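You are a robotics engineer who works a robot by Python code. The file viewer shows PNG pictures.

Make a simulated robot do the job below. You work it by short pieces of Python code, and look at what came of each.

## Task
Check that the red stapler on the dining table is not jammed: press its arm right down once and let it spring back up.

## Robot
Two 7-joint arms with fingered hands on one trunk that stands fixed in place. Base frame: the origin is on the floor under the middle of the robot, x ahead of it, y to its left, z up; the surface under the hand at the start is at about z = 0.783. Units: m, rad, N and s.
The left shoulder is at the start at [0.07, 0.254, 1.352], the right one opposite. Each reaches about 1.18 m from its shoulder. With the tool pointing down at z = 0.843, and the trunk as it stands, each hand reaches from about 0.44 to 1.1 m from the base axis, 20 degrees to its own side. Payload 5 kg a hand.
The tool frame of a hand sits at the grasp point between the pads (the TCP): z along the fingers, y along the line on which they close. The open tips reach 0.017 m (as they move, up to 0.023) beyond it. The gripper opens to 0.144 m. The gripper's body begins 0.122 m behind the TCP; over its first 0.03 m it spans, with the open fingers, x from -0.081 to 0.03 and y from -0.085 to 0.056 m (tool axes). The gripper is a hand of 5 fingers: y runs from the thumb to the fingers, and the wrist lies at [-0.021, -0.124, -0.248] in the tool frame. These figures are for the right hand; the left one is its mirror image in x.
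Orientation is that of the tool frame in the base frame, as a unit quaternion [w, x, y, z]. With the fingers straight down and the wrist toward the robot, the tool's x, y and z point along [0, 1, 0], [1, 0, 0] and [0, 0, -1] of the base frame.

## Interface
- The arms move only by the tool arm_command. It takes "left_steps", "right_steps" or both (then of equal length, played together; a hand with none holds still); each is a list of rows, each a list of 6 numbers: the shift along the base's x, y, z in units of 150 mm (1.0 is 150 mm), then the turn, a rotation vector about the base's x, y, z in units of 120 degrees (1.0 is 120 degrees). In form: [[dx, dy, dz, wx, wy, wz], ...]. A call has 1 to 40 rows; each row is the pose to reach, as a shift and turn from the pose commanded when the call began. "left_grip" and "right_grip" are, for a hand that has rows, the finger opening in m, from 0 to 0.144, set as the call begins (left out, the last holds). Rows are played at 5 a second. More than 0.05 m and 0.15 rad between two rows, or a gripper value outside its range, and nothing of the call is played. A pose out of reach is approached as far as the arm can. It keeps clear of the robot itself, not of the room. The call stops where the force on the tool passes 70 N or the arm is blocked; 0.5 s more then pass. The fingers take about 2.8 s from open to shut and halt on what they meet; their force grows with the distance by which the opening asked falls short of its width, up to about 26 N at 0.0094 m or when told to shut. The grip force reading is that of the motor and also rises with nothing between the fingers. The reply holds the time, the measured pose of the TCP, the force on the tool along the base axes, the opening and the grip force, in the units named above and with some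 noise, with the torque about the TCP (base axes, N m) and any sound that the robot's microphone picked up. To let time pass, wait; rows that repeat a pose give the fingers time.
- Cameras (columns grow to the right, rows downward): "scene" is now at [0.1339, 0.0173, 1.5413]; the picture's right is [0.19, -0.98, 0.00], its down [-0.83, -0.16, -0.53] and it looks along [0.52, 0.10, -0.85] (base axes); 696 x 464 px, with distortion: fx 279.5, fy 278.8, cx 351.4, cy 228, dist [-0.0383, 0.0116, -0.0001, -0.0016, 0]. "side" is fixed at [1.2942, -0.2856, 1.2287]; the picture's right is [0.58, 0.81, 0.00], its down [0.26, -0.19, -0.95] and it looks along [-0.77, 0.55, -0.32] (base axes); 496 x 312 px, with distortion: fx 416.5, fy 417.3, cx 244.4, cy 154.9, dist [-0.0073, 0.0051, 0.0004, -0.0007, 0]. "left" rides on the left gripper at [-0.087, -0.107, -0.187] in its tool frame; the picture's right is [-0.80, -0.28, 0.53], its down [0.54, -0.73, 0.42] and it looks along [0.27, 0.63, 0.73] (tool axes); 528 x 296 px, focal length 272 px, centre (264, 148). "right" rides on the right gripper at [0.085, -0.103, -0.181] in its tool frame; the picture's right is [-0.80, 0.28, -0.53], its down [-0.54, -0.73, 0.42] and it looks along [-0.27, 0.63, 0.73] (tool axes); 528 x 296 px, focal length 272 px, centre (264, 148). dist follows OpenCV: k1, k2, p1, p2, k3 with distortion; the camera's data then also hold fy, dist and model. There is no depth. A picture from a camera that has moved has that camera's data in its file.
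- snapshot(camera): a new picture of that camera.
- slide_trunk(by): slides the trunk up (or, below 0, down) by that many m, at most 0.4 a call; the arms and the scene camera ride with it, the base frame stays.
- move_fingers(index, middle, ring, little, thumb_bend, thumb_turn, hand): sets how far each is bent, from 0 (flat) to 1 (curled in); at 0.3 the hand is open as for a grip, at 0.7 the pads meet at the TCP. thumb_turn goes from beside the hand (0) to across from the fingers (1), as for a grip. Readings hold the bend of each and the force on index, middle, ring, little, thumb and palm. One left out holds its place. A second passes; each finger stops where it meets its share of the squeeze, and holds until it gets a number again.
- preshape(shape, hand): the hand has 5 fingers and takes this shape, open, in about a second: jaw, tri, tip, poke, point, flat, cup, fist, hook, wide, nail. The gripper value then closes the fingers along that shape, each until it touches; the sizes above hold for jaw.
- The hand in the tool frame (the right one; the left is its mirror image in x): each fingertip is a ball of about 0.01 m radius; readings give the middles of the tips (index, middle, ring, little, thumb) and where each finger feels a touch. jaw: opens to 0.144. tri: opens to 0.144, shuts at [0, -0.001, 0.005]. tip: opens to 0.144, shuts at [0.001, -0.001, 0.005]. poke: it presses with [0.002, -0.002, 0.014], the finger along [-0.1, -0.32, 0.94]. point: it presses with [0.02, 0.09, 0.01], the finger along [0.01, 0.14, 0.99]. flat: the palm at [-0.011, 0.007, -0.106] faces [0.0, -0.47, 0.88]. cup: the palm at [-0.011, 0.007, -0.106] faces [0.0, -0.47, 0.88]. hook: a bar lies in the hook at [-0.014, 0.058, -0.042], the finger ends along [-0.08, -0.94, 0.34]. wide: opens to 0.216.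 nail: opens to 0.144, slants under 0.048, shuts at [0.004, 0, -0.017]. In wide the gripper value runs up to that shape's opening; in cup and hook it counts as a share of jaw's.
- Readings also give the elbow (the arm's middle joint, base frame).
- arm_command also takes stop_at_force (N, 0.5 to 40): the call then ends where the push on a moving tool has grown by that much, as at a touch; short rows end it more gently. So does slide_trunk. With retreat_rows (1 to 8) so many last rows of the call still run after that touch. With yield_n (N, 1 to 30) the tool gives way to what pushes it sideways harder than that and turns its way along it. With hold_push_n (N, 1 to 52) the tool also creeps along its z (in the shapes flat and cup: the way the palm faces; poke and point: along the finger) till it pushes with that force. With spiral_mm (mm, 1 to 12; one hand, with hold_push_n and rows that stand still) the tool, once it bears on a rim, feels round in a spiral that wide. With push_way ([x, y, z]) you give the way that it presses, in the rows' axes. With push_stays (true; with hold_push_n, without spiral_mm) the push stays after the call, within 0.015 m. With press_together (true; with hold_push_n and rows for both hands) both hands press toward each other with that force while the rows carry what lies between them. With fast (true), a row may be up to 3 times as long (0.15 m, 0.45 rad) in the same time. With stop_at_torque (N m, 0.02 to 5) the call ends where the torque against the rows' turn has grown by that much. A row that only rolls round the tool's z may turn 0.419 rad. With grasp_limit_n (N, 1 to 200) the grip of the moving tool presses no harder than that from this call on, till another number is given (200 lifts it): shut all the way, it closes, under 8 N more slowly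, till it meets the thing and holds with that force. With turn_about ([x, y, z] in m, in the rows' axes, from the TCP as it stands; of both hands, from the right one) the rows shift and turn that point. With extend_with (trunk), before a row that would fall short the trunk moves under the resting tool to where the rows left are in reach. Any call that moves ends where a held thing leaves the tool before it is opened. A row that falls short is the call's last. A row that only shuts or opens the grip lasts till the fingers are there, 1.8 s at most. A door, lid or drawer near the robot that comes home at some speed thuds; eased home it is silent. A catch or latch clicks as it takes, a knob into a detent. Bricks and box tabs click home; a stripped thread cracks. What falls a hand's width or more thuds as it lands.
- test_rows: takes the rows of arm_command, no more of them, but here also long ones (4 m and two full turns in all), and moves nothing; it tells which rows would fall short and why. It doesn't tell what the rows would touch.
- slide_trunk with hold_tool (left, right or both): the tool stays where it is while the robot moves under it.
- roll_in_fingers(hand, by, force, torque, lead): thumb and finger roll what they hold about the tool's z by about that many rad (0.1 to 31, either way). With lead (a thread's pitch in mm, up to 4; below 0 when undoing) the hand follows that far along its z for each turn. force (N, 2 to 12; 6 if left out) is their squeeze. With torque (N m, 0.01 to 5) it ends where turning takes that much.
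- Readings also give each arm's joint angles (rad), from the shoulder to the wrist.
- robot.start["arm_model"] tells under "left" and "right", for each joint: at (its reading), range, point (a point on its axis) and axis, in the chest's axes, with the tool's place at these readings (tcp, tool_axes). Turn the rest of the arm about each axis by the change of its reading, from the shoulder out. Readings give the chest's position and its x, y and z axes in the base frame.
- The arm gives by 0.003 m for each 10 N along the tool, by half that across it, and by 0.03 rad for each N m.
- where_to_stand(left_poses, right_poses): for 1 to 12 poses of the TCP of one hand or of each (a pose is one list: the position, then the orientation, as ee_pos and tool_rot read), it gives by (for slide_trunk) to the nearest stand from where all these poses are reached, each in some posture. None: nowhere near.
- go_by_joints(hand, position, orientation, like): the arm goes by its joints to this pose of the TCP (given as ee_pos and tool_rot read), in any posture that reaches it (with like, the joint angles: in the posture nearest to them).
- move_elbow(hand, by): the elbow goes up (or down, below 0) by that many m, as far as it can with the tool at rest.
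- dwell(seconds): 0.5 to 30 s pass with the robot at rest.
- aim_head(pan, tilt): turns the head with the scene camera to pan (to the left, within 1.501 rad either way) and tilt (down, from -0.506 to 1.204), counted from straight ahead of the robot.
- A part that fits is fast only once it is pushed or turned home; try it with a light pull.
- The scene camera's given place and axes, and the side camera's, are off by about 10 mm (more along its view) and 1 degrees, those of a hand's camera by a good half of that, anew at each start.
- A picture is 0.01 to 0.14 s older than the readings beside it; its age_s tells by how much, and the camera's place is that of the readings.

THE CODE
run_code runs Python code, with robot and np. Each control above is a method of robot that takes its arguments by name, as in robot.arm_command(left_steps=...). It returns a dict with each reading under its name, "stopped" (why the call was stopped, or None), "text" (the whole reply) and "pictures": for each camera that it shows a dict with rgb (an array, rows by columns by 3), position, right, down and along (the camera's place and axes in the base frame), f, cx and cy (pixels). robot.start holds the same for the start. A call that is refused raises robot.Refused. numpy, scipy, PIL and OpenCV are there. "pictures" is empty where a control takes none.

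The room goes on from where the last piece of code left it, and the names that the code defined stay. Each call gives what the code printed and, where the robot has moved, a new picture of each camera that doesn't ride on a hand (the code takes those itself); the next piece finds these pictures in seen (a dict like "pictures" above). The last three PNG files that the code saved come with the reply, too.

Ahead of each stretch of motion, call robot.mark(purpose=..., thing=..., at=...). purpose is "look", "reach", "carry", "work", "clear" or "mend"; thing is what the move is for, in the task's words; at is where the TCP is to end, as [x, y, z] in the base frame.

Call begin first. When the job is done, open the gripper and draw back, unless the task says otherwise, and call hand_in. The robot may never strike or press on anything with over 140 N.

Request:
begin()

```text
The code runs in /workdir/runs/start0.
time: 0.0
left_ee_pos: [0.6088, 0.5694, 1.0568]
left_tool_rot: [0.0, 0.708, 0.707, -0.001]
left_ft_force: [0.2, 0.1, 0.5]
left_moment: [-0.02, -0.02, 0.02]
left_gripper_width: 0.1437
left_finger_force: 0.0
left_shape: jaw
left_bend: [0.3, 0.3, 0.3, 0.3, 0.3, 0.97]
left_finger forces: [0.0, 0.0, 0.0, 0.1, 0.0, 0.1]
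left_fingertips: [[-0.0087, 0.0821, 0.0047], [0.0163, 0.0818, 0.0065], [0.0391, 0.0832, 0.0002], [0.0614, 0.0803, -0.0264], [0.0007, -0.0829, 0.0032]]
left_joint angles: [0.019, 0.949, 0.36, 2.044, 0.969, -1.499, 0.19]
left_elbow: [0.1039, 0.6445, 1.0907]
right_ee_pos: [0.822, -0.1192, 1.0586]
right_tool_rot: [0.0, 0.707, 0.707, -0.001]
right_ft_force: [0.2, -0.1, -0.7]
right_moment: [0.02, -0.03, -0.02]
right_gripper_width: 0.1437
right_finger_force: 0.0
right_shape: jaw
right_bend: [0.3, 0.3, 0.3, 0.3, 0.3, 0.97]
right_finger forces: [0.1, 0.1, 0.0, 0.0, 0.0, 0.0]
right_fingertips: [[0.0091, 0.0807, 0.0048], [-0.0159, 0.082, 0.0062], [-0.0387, 0.0841, -0.0004], [-0.0608, 0.0794, -0.0257], [0.0002, -0.0828, 0.0025]]
right_joint angles: [1.086, 0.553, -1.0, 1.749, -2.48, 1.538, -2.217]
right_elbow: [0.4459, -0.4731, 1.1779]
trunk travel left (down, up): [-0.45, 0.49]
chest position: [0.0064, 0.0026, 1.3519]
chest axes: [[1.0, 0.0002, -0.005], [-0.0002, 1.0, -0.0017], [0.005, 0.0017, 1.0]]
head pan, tilt: [0.19, 1.004]
at 0 s; pictures: scene, side
```

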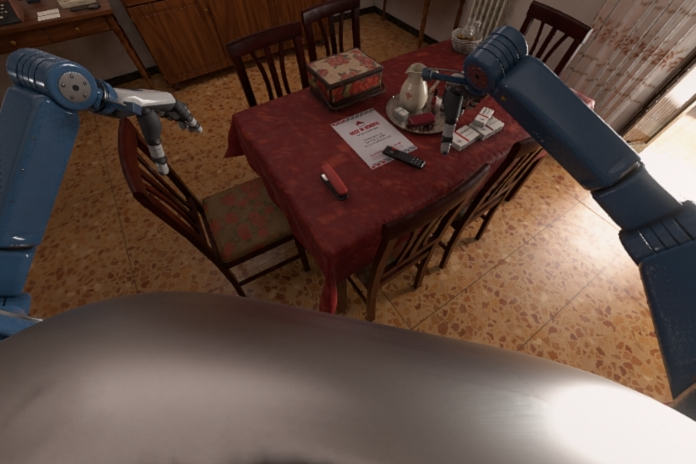

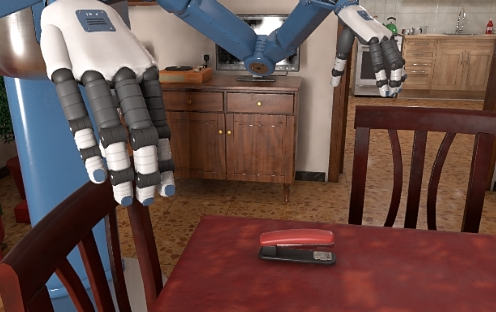

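```python
from PIL import Image
import cv2
print(robot.start.keys())
P=robot.start['pictures']
for k,v in P.items():
    print(k,{a:b for a,b in v.items() if a!='rgb'})
def crop(p,box,s,name):
    im=Image.fromarray(p['rgb']).crop(box)
    im=im.resize((im.width*s,im.height*s),Image.BICUBIC); im.save(name)
crop(P['scene'],(300,145,370,215),12,'a.png')
crop(P['side'],(240,210,360,285),8,'b.png')
r=robot.snapshot(camera='right'); l=robot.snapshot(camera='left')
print(r.keys())
R0=r['pictures']['right'];L0=l['pictures']['left']
Image.fromarray(np.vstack([L0['rgb'],R0['rgb']])).resize((1056,1184)).save('c.png')
for v in (R0,L0): print({a:b for a,b in v.items() if a!='rgb'})
```

```text
dict_keys(['stopped', 'text', 'time', 'left_ee_pos', 'left_tool_rot', 'left_ft_force', 'left_moment', 'left_gripper_width', 'left_finger_force', 'left_shape', 'left_bend', 'left_finger forces', 'left_fingertips', 'left_joint angles', 'left_elbow', 'right_ee_pos', 'right_tool_rot', 'right_ft_force', 'right_moment', 'right_gripper_width', 'right_finger_force', 'right_shape', 'right_bend', 'right_finger forces', 'right_fingertips', 'right_joint angles', 'right_elbow', 'trunk travel left (down, up)', 'chest position', 'chest axes', 'head pan, tilt', 'pictures', 'arm_model'])
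scene {'position': array([0.1339, 0.0173, 1.5413]), 'right': array([ 1.894e-01, -9.819e-01,  7.000e-04]), 'down': array([-0.831 , -0.1607, -0.5325]), 'along': array([ 0.523 ,  0.1003, -0.8464]), 'f': 279.5, 'cx': 351.4, 'cy': 228.0, 'fy': 278.8, 'dist': array([-0.0383,  0.0116, -0.0001, -0.0016,  0.    ]), 'model': 'radial', 'age_s': 0.039}
right {'position': array([ 0.7199, -0.0339,  1.2385]), 'right': array([ 0.285 , -0.7959,  0.5342]), 'down': array([-0.7259, -0.5432, -0.422 ]), 'along': array([ 0.626 , -0.2675, -0.7325]), 'f': 271.6, 'cx': 264.0, 'cy': 148.0, 'age_s': 0.045}
left {'position': array([0.5018, 0.4823, 1.2447]), 'right': array([-0.2836, -0.7972, -0.5329]), 'down': array([-0.7271,  0.5411, -0.4225]), 'along': array([ 0.6251,  0.2676, -0.7332]), 'f': 271.6, 'cx': 264.0, 'cy': 148.0, 'age_s': 0.054}
side {'position': array([ 1.2942, -0.2856,  1.2287]), 'right': array([0.585 , 0.8111, 0.    ]), 'down': array([ 0.2595, -0.1872, -0.9474]), 'along': array([-0.7684,  0.5542, -0.32  ]), 'f': 416.5, 'cx': 244.4, 'cy': 154.9, 'fy': 417.3, 'dist': array([-0.0073,  0.0051,  0.0004, -0.0007,  0.    ]), 'model': 'radial', 'age_s': 0.034}
dict_keys(['stopped', 'text', 'taken', 'pictures'])
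{'position': array([ 0.7199, -0.0339,  1.2385]), 'right': array([ 0.285 , -0.7959,  0.5342]), 'down': array([-0.7259, -0.5432, -0.422 ]), 'along': array([ 0.626 , -0.2675, -0.7325]), 'f': 271.6, 'cx': 264.0, 'cy': 148.0, 'age_s': 0.045}
{'position': array([0.5018, 0.4823, 1.2447]), 'right': array([-0.2836, -0.7972, -0.5329]), 'down': array([-0.7271,  0.5411, -0.4225]), 'along': array([ 0.6251,  0.2676, -0.7332]), 'f': 271.6, 'cx': 264.0, 'cy': 148.0, 'age_s': 0.054}
at 0 s; pictures: a.png, b.png, c.png
```

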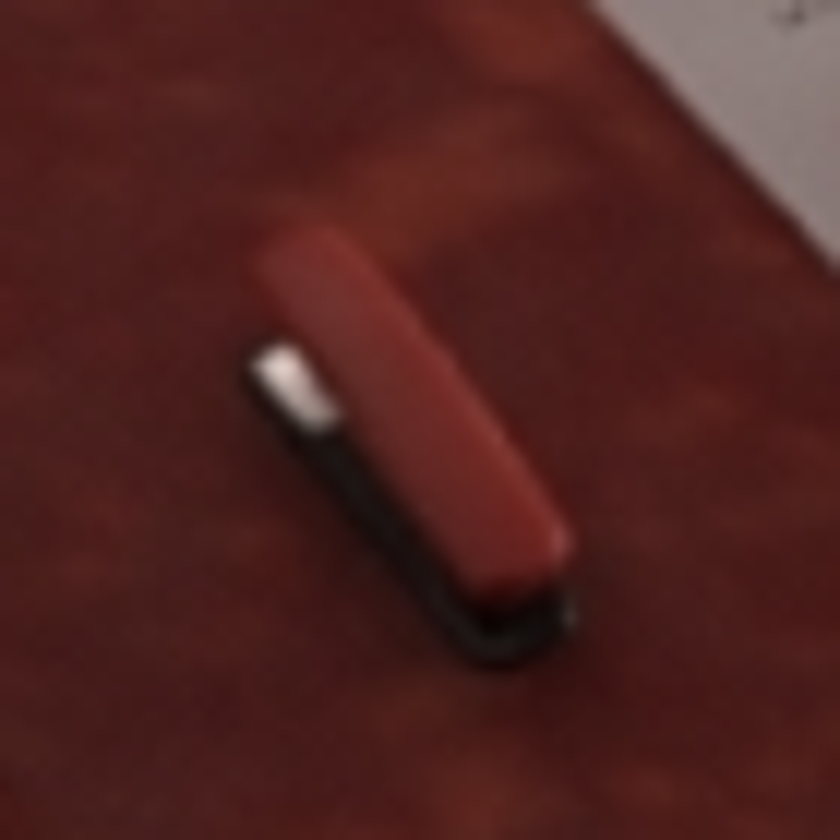

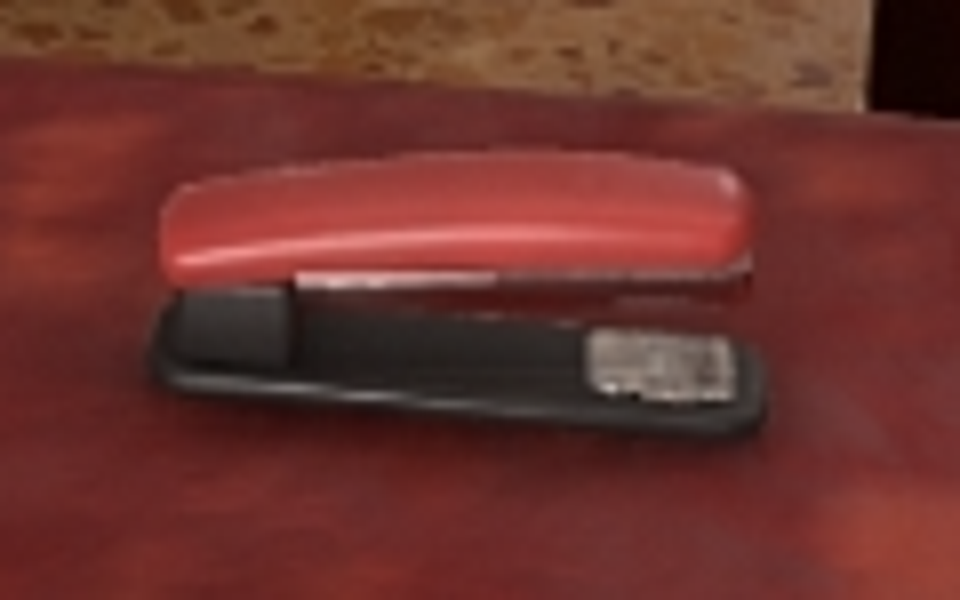

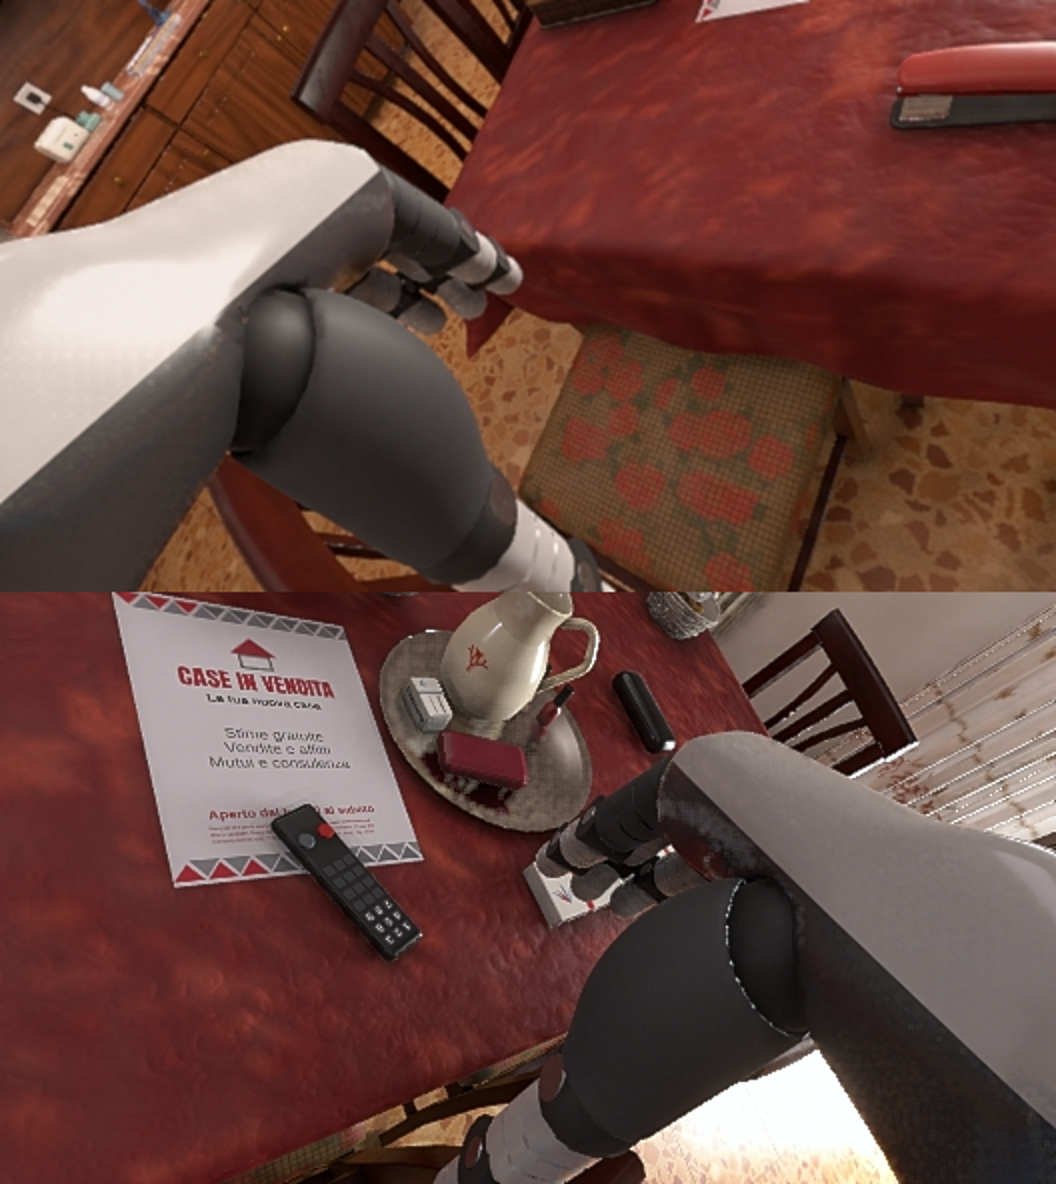

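```python
def ray(p,u,v):
    K=np.array([[p['f'],0,p['cx']],[0,p.get('fy',p['f']),p['cy']],[0,0,1]])
    d=np.array(p.get('dist',np.zeros(5)),float)
    x,y=cv2.undistortPoints(np.array([[[u,v]]],float),K,d)[0,0]
    r=x*p['right']+y*p['down']+p['along']
    return np.array(p['position']),r/np.linalg.norm(r)
def proj(p,X):
    K=np.array([[p['f'],0,p['cx']],[0,p.get('fy',p['f']),p['cy']],[0,0,1]])
    d=np.array(p.get('dist',np.zeros(5)),float)
    X=np.atleast_2d(X)-p['position']
    C=np.stack([X@p['right'],X@p['down'],X@p['along']],1)
    return cv2.projectPoints(C,np.zeros(3),np.zeros(3),K,d)[0][:,0]
def onz(p,u,v,z):
    o,r=ray(p,u,v); return o+r*(z-o[2])/r[2]
def tri(rs):
    A=sum(np.eye(3)-np.outer(r,r) for o,r in rs); b=sum((np.eye(3)-np.outer(r,r))@o for o,r in rs)
    X=np.linalg.solve(A,b); return X,[round(float(np.linalg.norm(np.cross(X-o,r))),4) for o,r in rs]
np.set_printoptions(precision=4,suppress=True)
S=P['scene'];D=P['side']
sc=lambda x,y:(300+x/12-.5,145+y/12-.5)
sd=lambda x,y:(240+x/8-.5,210+y/8-.5)
print('anvil',tri([ray(S,*sc(305,385)),ray(D,*sd(660,365)),ray(L0,463.5,53)]))
for p,uv in((S,sc(305,385)),(D,sd(660,365)),(L0,(463.5,53))): print(onz(p,*uv,0.795))
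print('top front',tri([ray(S,*sc(295,245)),ray(D,*sd(725,185))]))
print('top rear',tri([ray(S,*sc(525,555)),ray(D,*sd(180,215))]))
crop(L0,(428,0,528,85),10,'a.png')
```

```text
anvil (array([0.8107, 0.246 , 0.7843]), [0.008, 0.003, 0.0061])
[0.7908 0.2398 0.795 ]
[0.8215 0.2374 0.795 ]
[0.8107 0.2488 0.795 ]
top front (array([0.8177, 0.2515, 0.832 ]), [0.0073, 0.0073])
top rear (array([0.7264, 0.1621, 0.8141]), [0.0041, 0.0041])
at 0 s; pictures: a.png
```

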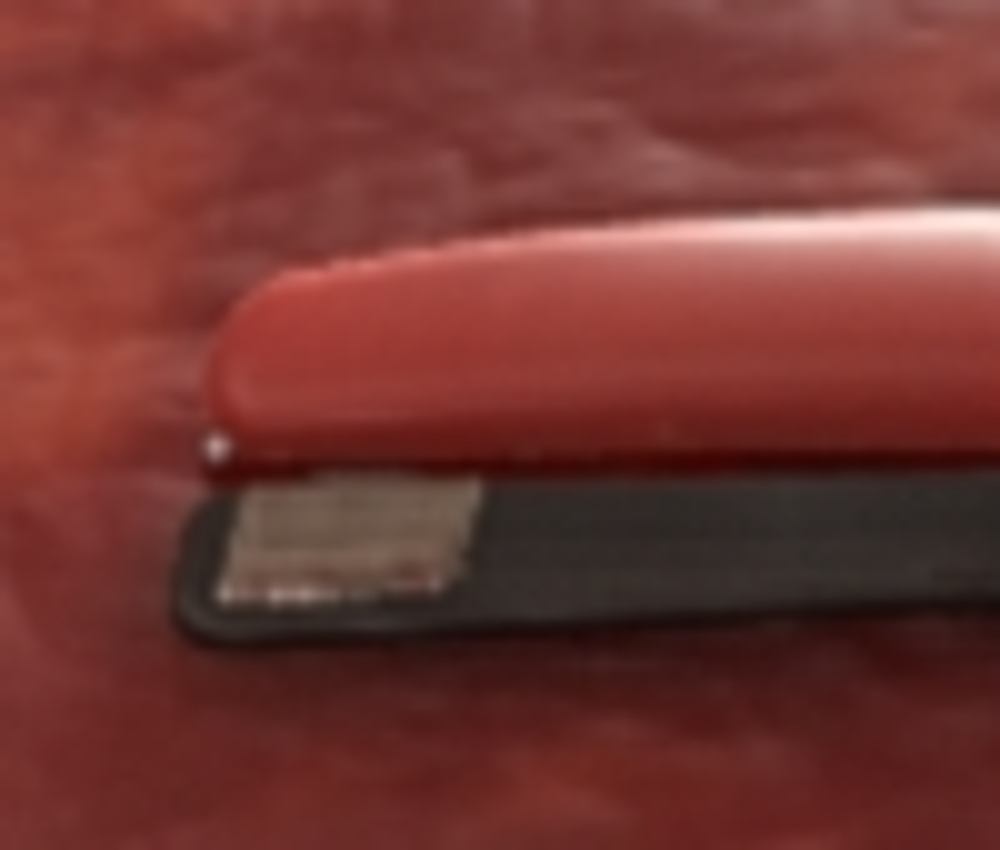

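```python
from scipy.spatial.transform import Rotation as Rot
print('right chair top',tri([ray(S,384,228),ray(D,0,262)]), tri([ray(S,488,165),ray(D,0,262)]))
for uv in [(384,228),(488,165),(125,120),(135,190)]:
    print(uv,[onz(S,*uv,z) for z in (0.92,0.98)])
print('left chair',tri([ray(S,135,190),ray(D,357,106)]))
def q2R(q): return Rot.from_quat([q[1],q[2],q[3],q[0]])
def R2q(R):
    q=R.as_quat(); return [q[3],q[0],q[1],q[2]]
st=robot.start
Rl=q2R(st['left_tool_rot']); pl=np.array(st['left_ee_pos'])
fdir=np.array([0.1,-0.32,0.94]);fdir/=np.linalg.norm(fdir)
tipT=np.array([-0.002,-0.002,0.014])
fb=Rl.apply(fdir); ax=np.cross(fb,[0,0,-1]); Rt=Rot.from_rotvec(ax/np.linalg.norm(ax)*np.arcsin(np.linalg.norm(ax)))
def rows_to(p0,R0_,p1,R1,n,ease=True):
    rv=(R1*R0_.inv()).as_rotvec(); out=[]
    for i in range(1,n+1):
        s=i/n
        if ease: s=0.5-0.5*np.cos(np.pi*s)
        out.append(list((p1-p0)*s/0.15)+list(rv*s/np.radians(120)))
    return out
press=np.array([0.797,0.232,0.838])
for yaw in (0,20,45):
    Rg=Rot.from_euler('z',yaw,degrees=True)*Rt*Rl
    pg=press-Rg.apply(tipT)
    print(yaw,pg,'wrist',pg+Rg.apply([0.021,-0.124,-0.248]),'cam',pg+Rg.apply([-0.087,-0.107,-0.187]))
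    rows=rows_to(pl,Rl,pg+[0,0,0.07],Rg,14)
    rows.append(rows_to(pl,Rl,pg+[0,0,-0.03],Rg,1)[0])
    print(robot.test_rows(left_steps=rows)['text'])
```

```text
right chair top (array([ 0.5804, -0.1298,  0.8421]), [0.1353, 0.1353]) (array([ 0.7876, -0.2684,  0.9547]), [0.0028, 0.0028])
(384, 228) [array([0.5341, 0.0068, 0.92  ]), array([0.4954, 0.0078, 0.98  ])]
(488, 165) [array([ 0.826 , -0.2822,  0.92  ]), array([ 0.7591, -0.2532,  0.98  ])]
(125, 120) [array([0.8129, 0.9695, 0.92  ]), array([0.7473, 0.8776, 0.98  ])]
(135, 190) [array([0.527 , 0.7366, 0.92  ]), array([0.489 , 0.6671, 0.98  ])]
left chair (array([0.503 , 0.6916, 0.9665]), [0.0062, 0.0062])
0 [0.7944 0.2354 0.8516] wrist [0.5979 0.2795 1.0434] cam [0.6316 0.1661 1.0022]
every row is in reach
left fingertips at the last pose, as now bent (base frame): [[0.872, 0.226, 0.846], [0.873, 0.251, 0.842], [0.873, 0.275, 0.846], [0.862, 0.299, 0.867], [0.716, 0.233, 0.794]]
20 [0.7934 0.2343 0.8516] wrist [0.5937 0.2085 1.0434] cam [0.6641 0.1135 1.0022]
every row is in reach
left fingertips at the last pose, as now bent (base frame): [[0.869, 0.253, 0.846], [0.862, 0.276, 0.842], [0.853, 0.298, 0.846], [0.835, 0.317, 0.867], [0.72, 0.205, 0.794]]
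45 [0.7928 0.2326 0.8516] wrist [0.6227 0.1248 1.0434] cam [0.7266 0.0685 1.0022]
every row is in reach
left fingertips at the last pose, as now bent (base frame): [[0.853, 0.281, 0.846], [0.837, 0.3, 0.842], [0.819, 0.316, 0.846], [0.795, 0.326, 0.867], [0.738, 0.176, 0.794]]
at 0 s; pictures: scene, side
```

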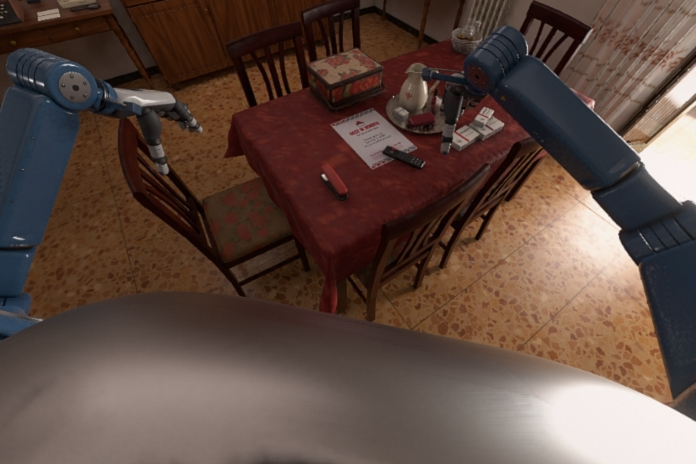

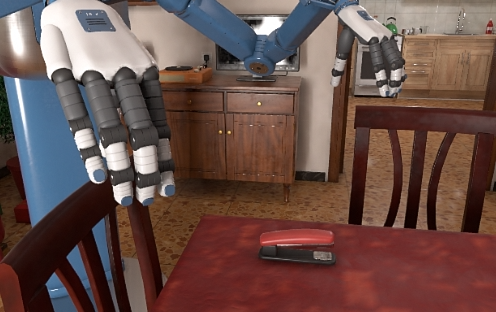

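```python
Rg=Rot.from_euler('z',20,degrees=True)*Rt*Rl
pg=press-Rg.apply(tipT)
hover=pg+[0,0,0.05]
robot.mark(purpose='reach',thing='red stapler',at=list(map(float,hover)))
r=robot.preshape(shape='poke',hand='left')
n=16; rv=(Rg*Rl.inv()).as_rotvec(); rows=[]
for i in range(1,n+1):
    s=0.5-0.5*np.cos(np.pi*i/n)
    d=(hover-pl)*np.array([s,s,s**1.6])
    rows.append(list(d/0.15)+list(rv*s/np.radians(120)))
r=robot.arm_command(left_steps=rows)
print(r['text'])
cmd=hover.copy()
L1=robot.snapshot(camera='left')['pictures']['left']
D1=robot.snapshot(camera='side')['pictures']['side']
S1=robot.snapshot(camera='scene')['pictures']['scene']
crop(L1,(0,0,528,296),2,'a.png')
crop(D1,(220,150,380,290),6,'b.png')
crop(S1,(280,125,380,225),8,'c.png')
```

```text
time: 5.9
left_ee_pos: [0.7911, 0.234, 0.9025]
left_tool_rot: [0.133, 0.567, 0.806, 0.104]
left_ft_force: [-0.2, -0.6, 0.0]
left_moment: [0.01, 0.0, -0.01]
left_gripper_width: 0.0
left_finger_force: 0.1
left_shape: poke
left_bend: [0.71, 0.93, 0.95, 0.96, 1.0, 1.0]
left_finger forces: [0.1, 0.0, 0.0, 0.0, 0.0, 0.0]
left_fingertips: [[-0.0024, 0.0011, 0.0041], [0.013, -0.0049, -0.0673], [0.0341, -0.0102, -0.0801], [0.0526, -0.0112, -0.0872], [-0.0089, -0.0048, -0.0581]]
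left_joint angles: [0.297, 0.344, -0.394, 1.915, -0.19, -1.29, 0.846]
left_elbow: [0.2317, 0.3999, 0.9337]
right_ee_pos: [0.8207, -0.1212, 1.0568]
right_tool_rot: [0.0, 0.707, 0.707, -0.001]
right_ft_force: [0.1, 0.4, -0.7]
right_moment: [-0.01, -0.02, 0.02]
right_gripper_width: 0.1437
right_finger_force: 0.0
right_shape: jaw
right_bend: [0.3, 0.3, 0.3, 0.3, 0.3, 0.97]
right_finger forces: [0.0, 0.0, 0.0, 0.0, 0.1, 0.0]
right_fingertips: [[0.0091, 0.0807, 0.0048], [-0.0159, 0.082, 0.0062], [-0.0387, 0.0841, -0.0004], [-0.0608, 0.0794, -0.0257], [0.0002, -0.0828, 0.0025]]
right_joint angles: [1.087, 0.553, -1.002, 1.751, -2.48, 1.541, -2.215]
right_elbow: [0.4459, -0.4731, 1.1779]
left joints allow a turn about the tool's z of: [4.363, -1.571]
trunk travel left (down, up): [-0.45, 0.49]
chest position: [0.0064, 0.0, 1.3535]
chest axes: [[1.0, 0.0, -0.0057], [0.0, 1.0, 0.0], [0.0057, 0.0, 1.0]]
head pan, tilt: [0.19, 1.004]
at 6 s; pictures: scene, side, a.png, b.png, c.png
```

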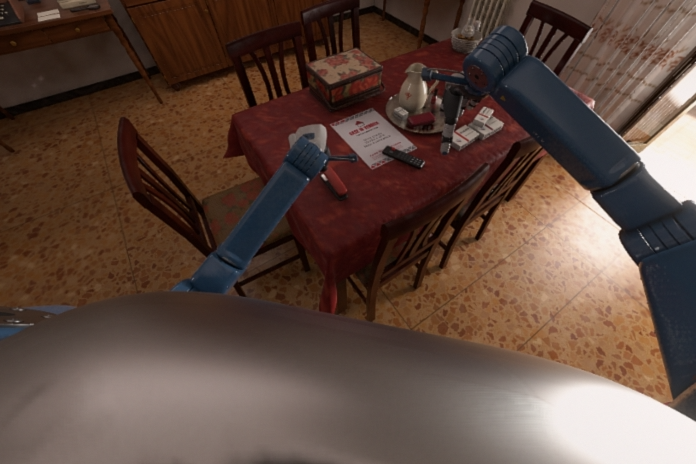

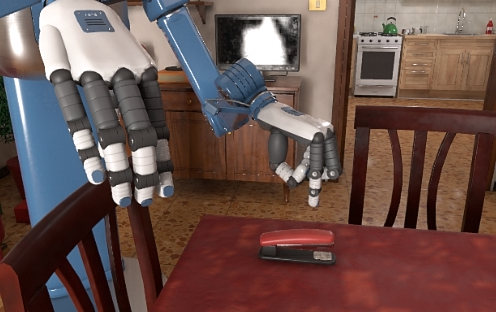

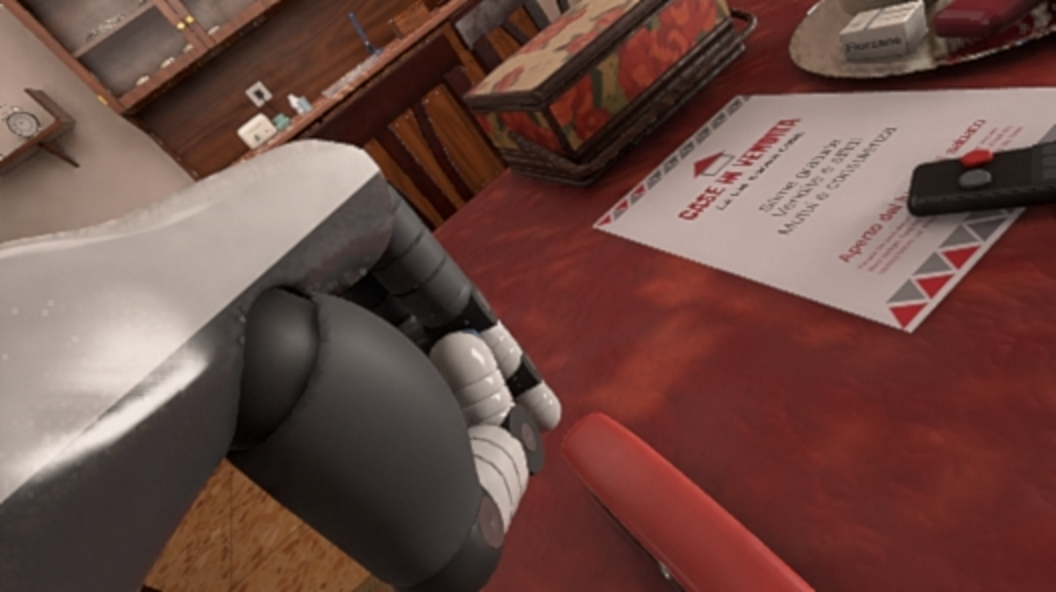

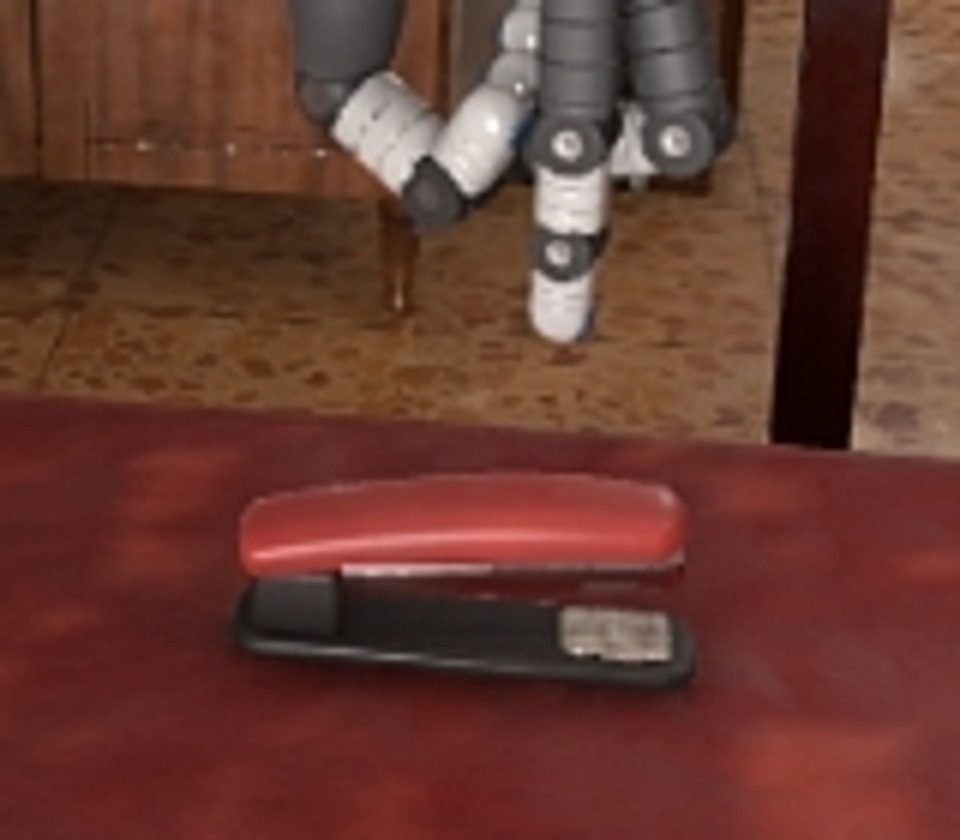

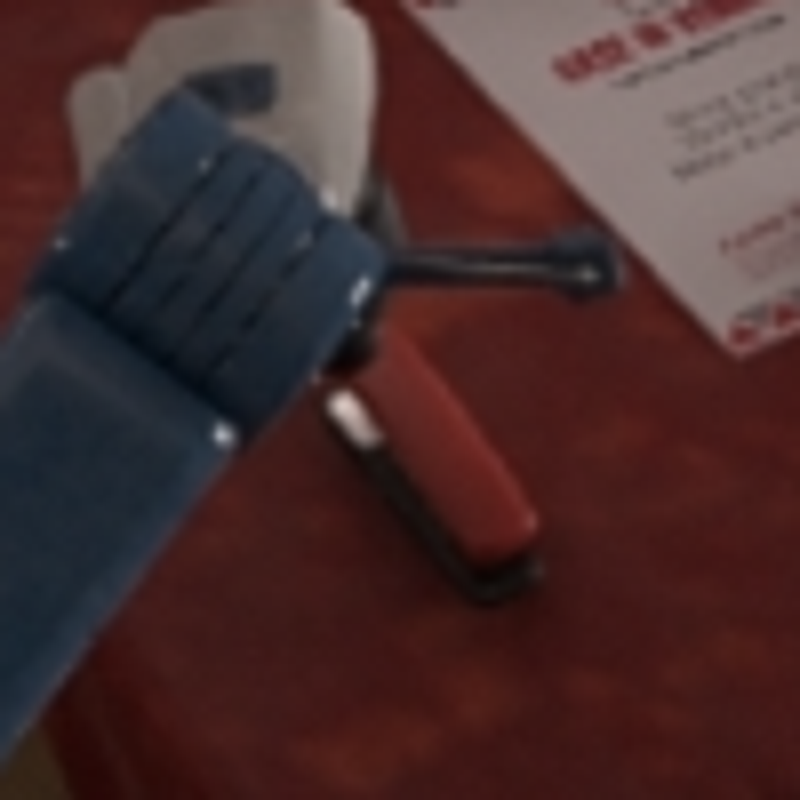

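```python
pm=np.array(r['left_ee_pos']);Rm=q2R(r['left_tool_rot'])
tip=pm+Rm.apply(r['left_fingertips'][0]); print('tip',tip, 'cam',L1['position'])
print('tip in hand cam',proj(L1,tip),'side',proj(D1,tip),(proj(D1,tip)+.5-[220,150])*6)
from PIL import ImageDraw
box=(240,170,430,296);s=6
im=Image.fromarray(L1['rgb']).crop(box);im=im.resize((im.width*s,im.height*s),Image.BICUBIC);dr=ImageDraw.Draw(im)
def mk(X,c):
    u,v=(proj(L1,X)[0]+.5-box[:2])*s; dr.ellipse([u-3,v-3,u+3,v+3],fill=c)
mk(tip,'lime')
for z in (0.845,0.835,0.825): mk([tip[0],tip[1],z],'yellow')
im.save('a.png')
```

```text
tip [0.7942 0.2322 0.8992] cam [0.6629 0.1135 1.0532]
tip in hand cam [[269.39   205.7533]] side [[312.7279 200.8194]] [[559.3673 307.9165]]
at 6 s; pictures: a.png
```

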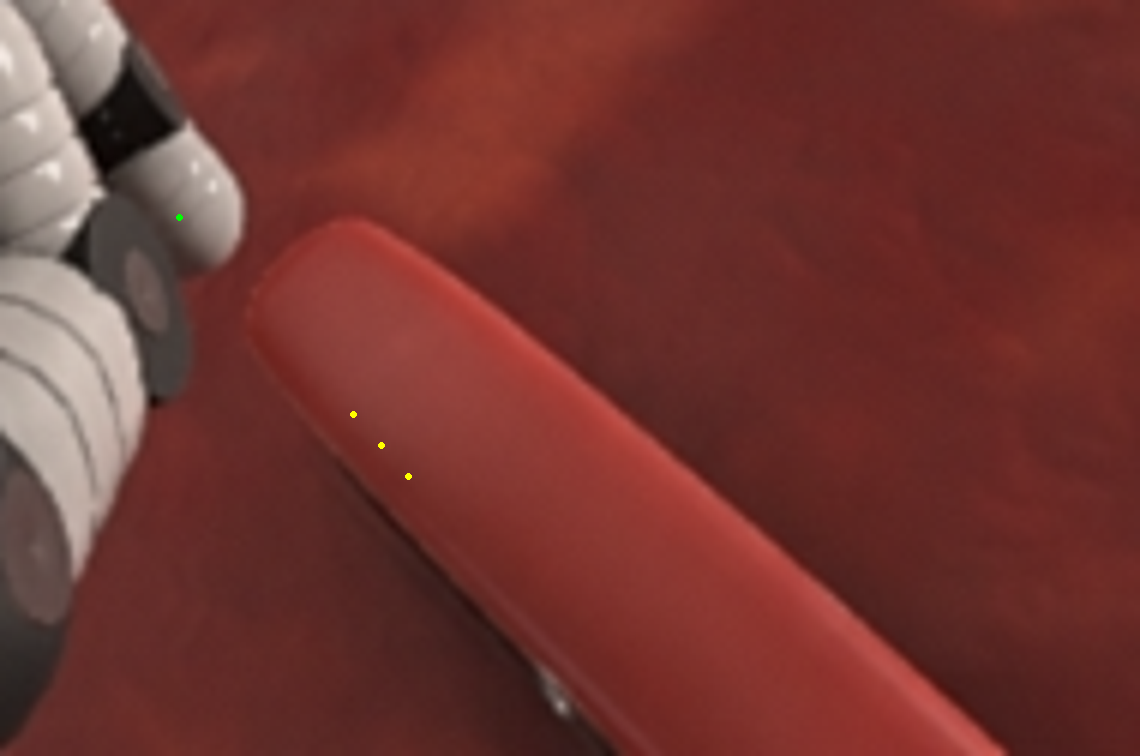

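```python
hc=lambda x,y:(240+(x-10)/6-.5,170+(y+4)/6-.5)
for z in (0.83,0.84):
    print(z)
    for a,b in [((250,330),(370,222)),((430,555),(570,365)),((640,750),(790,540))]:
        A=onz(L1,*hc(*a),z-0.004);B=onz(L1,*hc(*b),z-0.004);print(A,B,(A+B)/2,np.linalg.norm(A-B))
sd1=lambda x,y:(220+(x-2)/6-.5,150+(y-3)/6-.5)
print('front',tri([ray(L1,*hc(292,255)),ray(D1,*sd1(675,497))]))
# side rays against the stapler's middle plane
A=(onz(L1,*hc(250,330),0.832)+onz(L1,*hc(370,222),0.832))/2
B=(onz(L1,*hc(640,750),0.832)+onz(L1,*hc(790,540),0.832))/2
ax_=(A-B);ax_/=np.linalg.norm(ax_);nrm=np.array([-ax_[1],ax_[0],0]);print(ax_,np.degrees(np.arctan2(ax_[1],ax_[0])))
def onplane(p,uv):
    o,d=ray(p,*uv);return o+d*((A-o)@nrm)/(d@nrm)
for nme,xy in dict(front=(684,510),top1=(620,487),top2=(560,483),top3=(450,487),rear=(243,520),anvil=(617,632),magbottom=(680,580),basefront=(692,650)).items():
    X=onplane(D1,sd1(*xy));print(nme,X,(X-A)@ax_)
print('tip along, lateral',(tip-A)@ax_,(tip-A)@nrm)
```

```text
0.83
[0.826  0.2689 0.826 ] [0.8457 0.2457 0.826 ] [0.8359 0.2573 0.826 ] 0.030457732393722993
[0.7796 0.2287 0.826 ] [0.8095 0.2058 0.826 ] [0.7945 0.2172 0.826 ] 0.03764622872420286
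[0.7503 0.1959 0.826 ] [0.7775 0.1736 0.826 ] [0.7639 0.1847 0.826 ] 0.03513128348110947
0.84
[0.8189 0.2621 0.836 ] [0.8377 0.2399 0.836 ] [0.8283 0.251  0.836 ] 0.029117163186252733
[0.7744 0.2236 0.836 ] [0.803  0.2017 0.836 ] [0.7887 0.2127 0.836 ] 0.03598926443176436
[0.7465 0.1922 0.836 ] [0.7725 0.171  0.836 ] [0.7595 0.1816 0.836 ] 0.03358501220113103
front (array([0.8284, 0.2514, 0.843 ]), [0.0004, 0.0004])
[0.7041 0.7101 0.    ] 45.24331471868345
front [0.8311 0.2533 0.8394] -0.00026254553443413176
top1 [0.817  0.2391 0.8457] -0.020325224905554322
top2 [0.8039 0.2259 0.8456] -0.03885184537681557
top3 [0.7799 0.2017 0.8412] -0.07299747139659038
rear [0.7337 0.1551 0.8237] -0.1386485053108516
anvil [0.8185 0.2406 0.7941] -0.018182977558981562
magbottom [0.8314 0.2536 0.8146] 0.00017370760881087289
basefront [0.8352 0.2575 0.7898] 0.005589778557898076
tip along, lateral -0.041266707067576645 0.01131450792420615
at 6 s; pictures: none, as the robot has not moved
```

```python
pp=A-0.026*ax_; pp[2]=0.8457
d=pp+[0,0,0.01+0.007]-tip; print(pp,d)
robot.mark(purpose='reach',thing="red stapler's arm",at=list(map(float,pm+d)))
n=5;rows=[]
for i in range(1,n+1):
    s=0.5-0.5*np.cos(np.pi*i/n)
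    rows.append(list(d*np.array([s**0.7,s**0.7,s])/0.15)+[0,0,0])
r=robot.arm_command(left_steps=rows)
def show(r):
    pm=np.array(r['left_ee_pos']);Rm=q2R(r['left_tool_rot']);tip=pm+Rm.apply(r['left_fingertips'][0])
    print('\n'.join(l for l in r['text'].split('\n') if not l.startswith(('right','chest','trunk','head'))));print('stopped',r['stopped'],'tip',tip,(tip-A)@ax_,(tip-A)@nrm)
    L=robot.snapshot(camera='left')['pictures']['left'];Dn=robot.snapshot(camera='side')['pictures']['side']
    crop(L,(200,140,420,296),5,'a.png');crop(Dn,(240,190,360,280),8,'b.png')
    return pm,tip,L,Dn
pm,tip,L2,D2=show(r)
```

```text
[0.813  0.2351 0.8457] [ 0.0188  0.0029 -0.0365]
time: 7.2
left_ee_pos: [0.8117, 0.2363, 0.8676]
left_tool_rot: [0.133, 0.567, 0.806, 0.104]
left_ft_force: [0.0, -0.1, 0.2]
left_moment: [-0.02, 0.0, -0.03]
left_gripper_width: 0.0
left_finger_force: 0.0
left_shape: poke
left_bend: [0.71, 0.93, 0.95, 0.96, 1.0, 1.0]
left_finger forces: [0.1, 0.0, 0.0, 0.0, 0.0, 0.0]
left_fingertips: [[-0.0024, 0.0011, 0.0041], [0.013, -0.0049, -0.0673], [0.0341, -0.0102, -0.0801], [0.0526, -0.0112, -0.0872], [-0.0089, -0.0048, -0.0581]]
left_joint angles: [0.304, 0.332, -0.407, 1.815, -0.209, -1.203, 0.873]
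left_elbow: [0.2321, 0.3941, 0.9348]
left joints allow a turn about the tool's z of: [4.363, -1.571]
stopped None tip [0.8148 0.2345 0.8643] -0.025129059412434606 -0.0016941940924627887
at 7 s; pictures: scene, side, a.png, b.png
```

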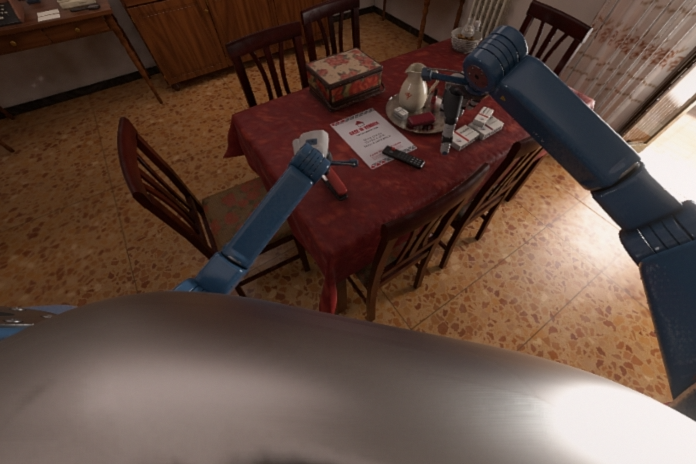

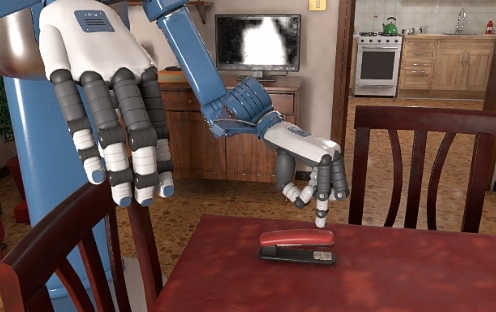

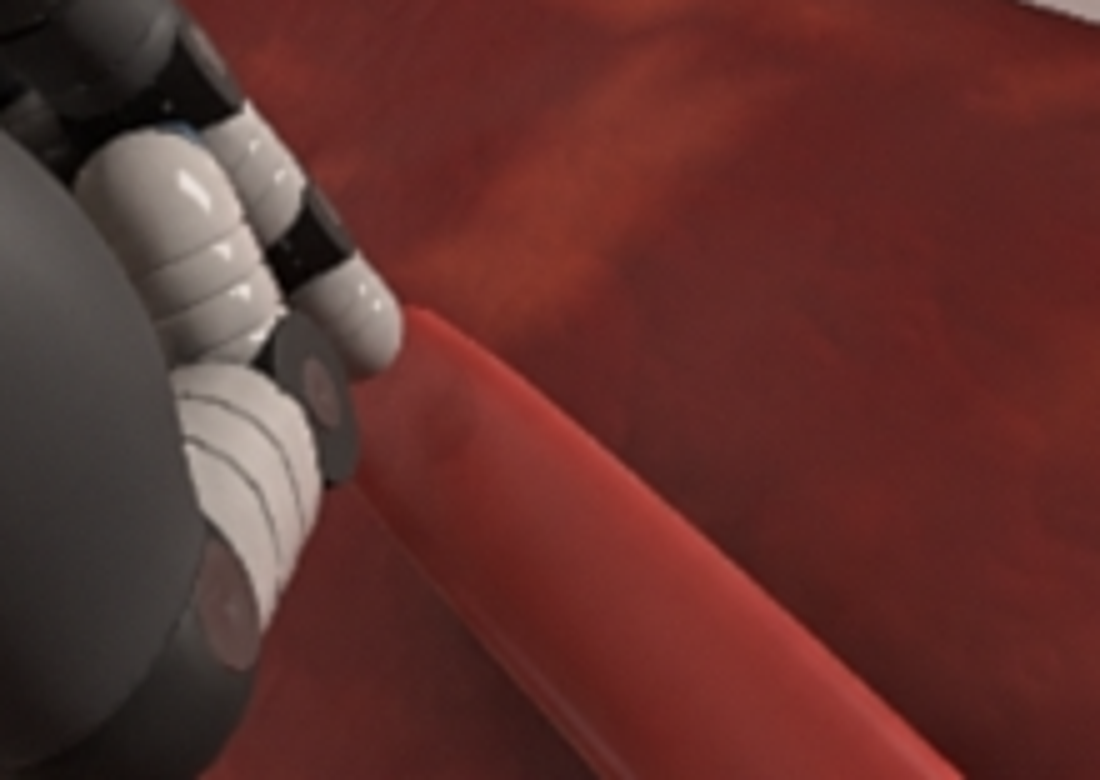

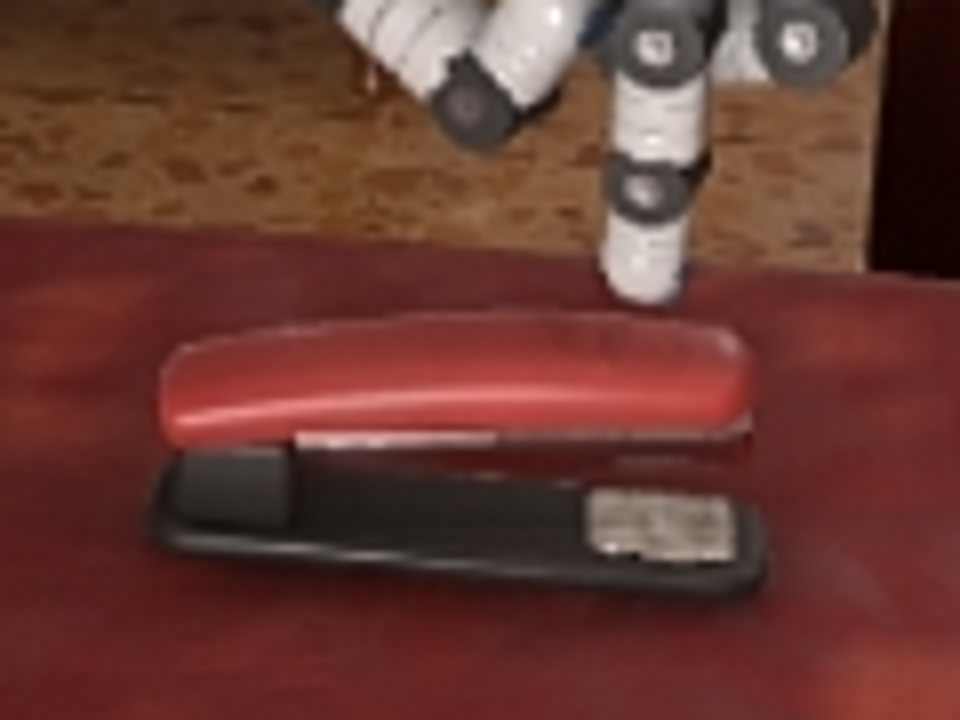

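```python
zs=np.concatenate([np.arange(0.004,0.0241,0.004),np.arange(0.026,0.0461,0.002)])
rows=[]
for z in zs:
    f=np.clip((z-0.008)/0.02,0,1)
    dd=ax_*0.002*f+nrm*0.001*min(1,z/0.008)+np.array([0,0,-z])
    rows.append(list(dd/0.15)+[0,0,0])
robot.mark(purpose='work',thing="red stapler's arm",at=list(map(float,pm+[0.001,0.002,-0.03])))
r=robot.arm_command(left_steps=rows,stop_at_force=25)
pm,tip,L3,D3=show(r)
```

```text
time: 11.2
left_ee_pos: [0.8126, 0.239, 0.8373]
left_tool_rot: [0.138, 0.566, 0.806, 0.108]
left_ft_force: [-0.7, 1.0, 4.3]
left_moment: [0.0, -0.03, 0.02]
left_gripper_width: 0.0
left_finger_force: 0.1
left_shape: poke
left_bend: [0.71, 0.93, 0.95, 0.96, 1.0, 1.0]
left_finger forces: [4.4, 0.1, 0.0, 0.0, 0.0, 0.0]
left_fingertips: [[-0.0027, 0.0017, 0.0057], [0.013, -0.0049, -0.0673], [0.0341, -0.0102, -0.0801], [0.0526, -0.0112, -0.0872], [-0.0089, -0.0048, -0.0581]]
left_touch: [[-0.0037, -0.0012, 0.0119], -, -, -, -]
left_joint angles: [0.274, 0.323, -0.403, 1.77, -0.243, -1.129, 0.895]
left_elbow: [0.2206, 0.3899, 0.9279]
left joints allow a turn about the tool's z of: [4.363, -1.396]
heard: thud
stopped in row 17 (left hand): the force on the tool changed by as much as was asked; the commanded pose now lies on the row's line, as far along as the tool got
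stopped stopped in row 17 (left hand): the force on the tool changed by as much as was asked; the commanded pose now lies on the row's line, as far along as the tool got tip [0.8169 0.2371 0.8328] -0.021750077531626236 -0.0013315325533990567
at 11 s; pictures: scene, side, a.png, b.png
```

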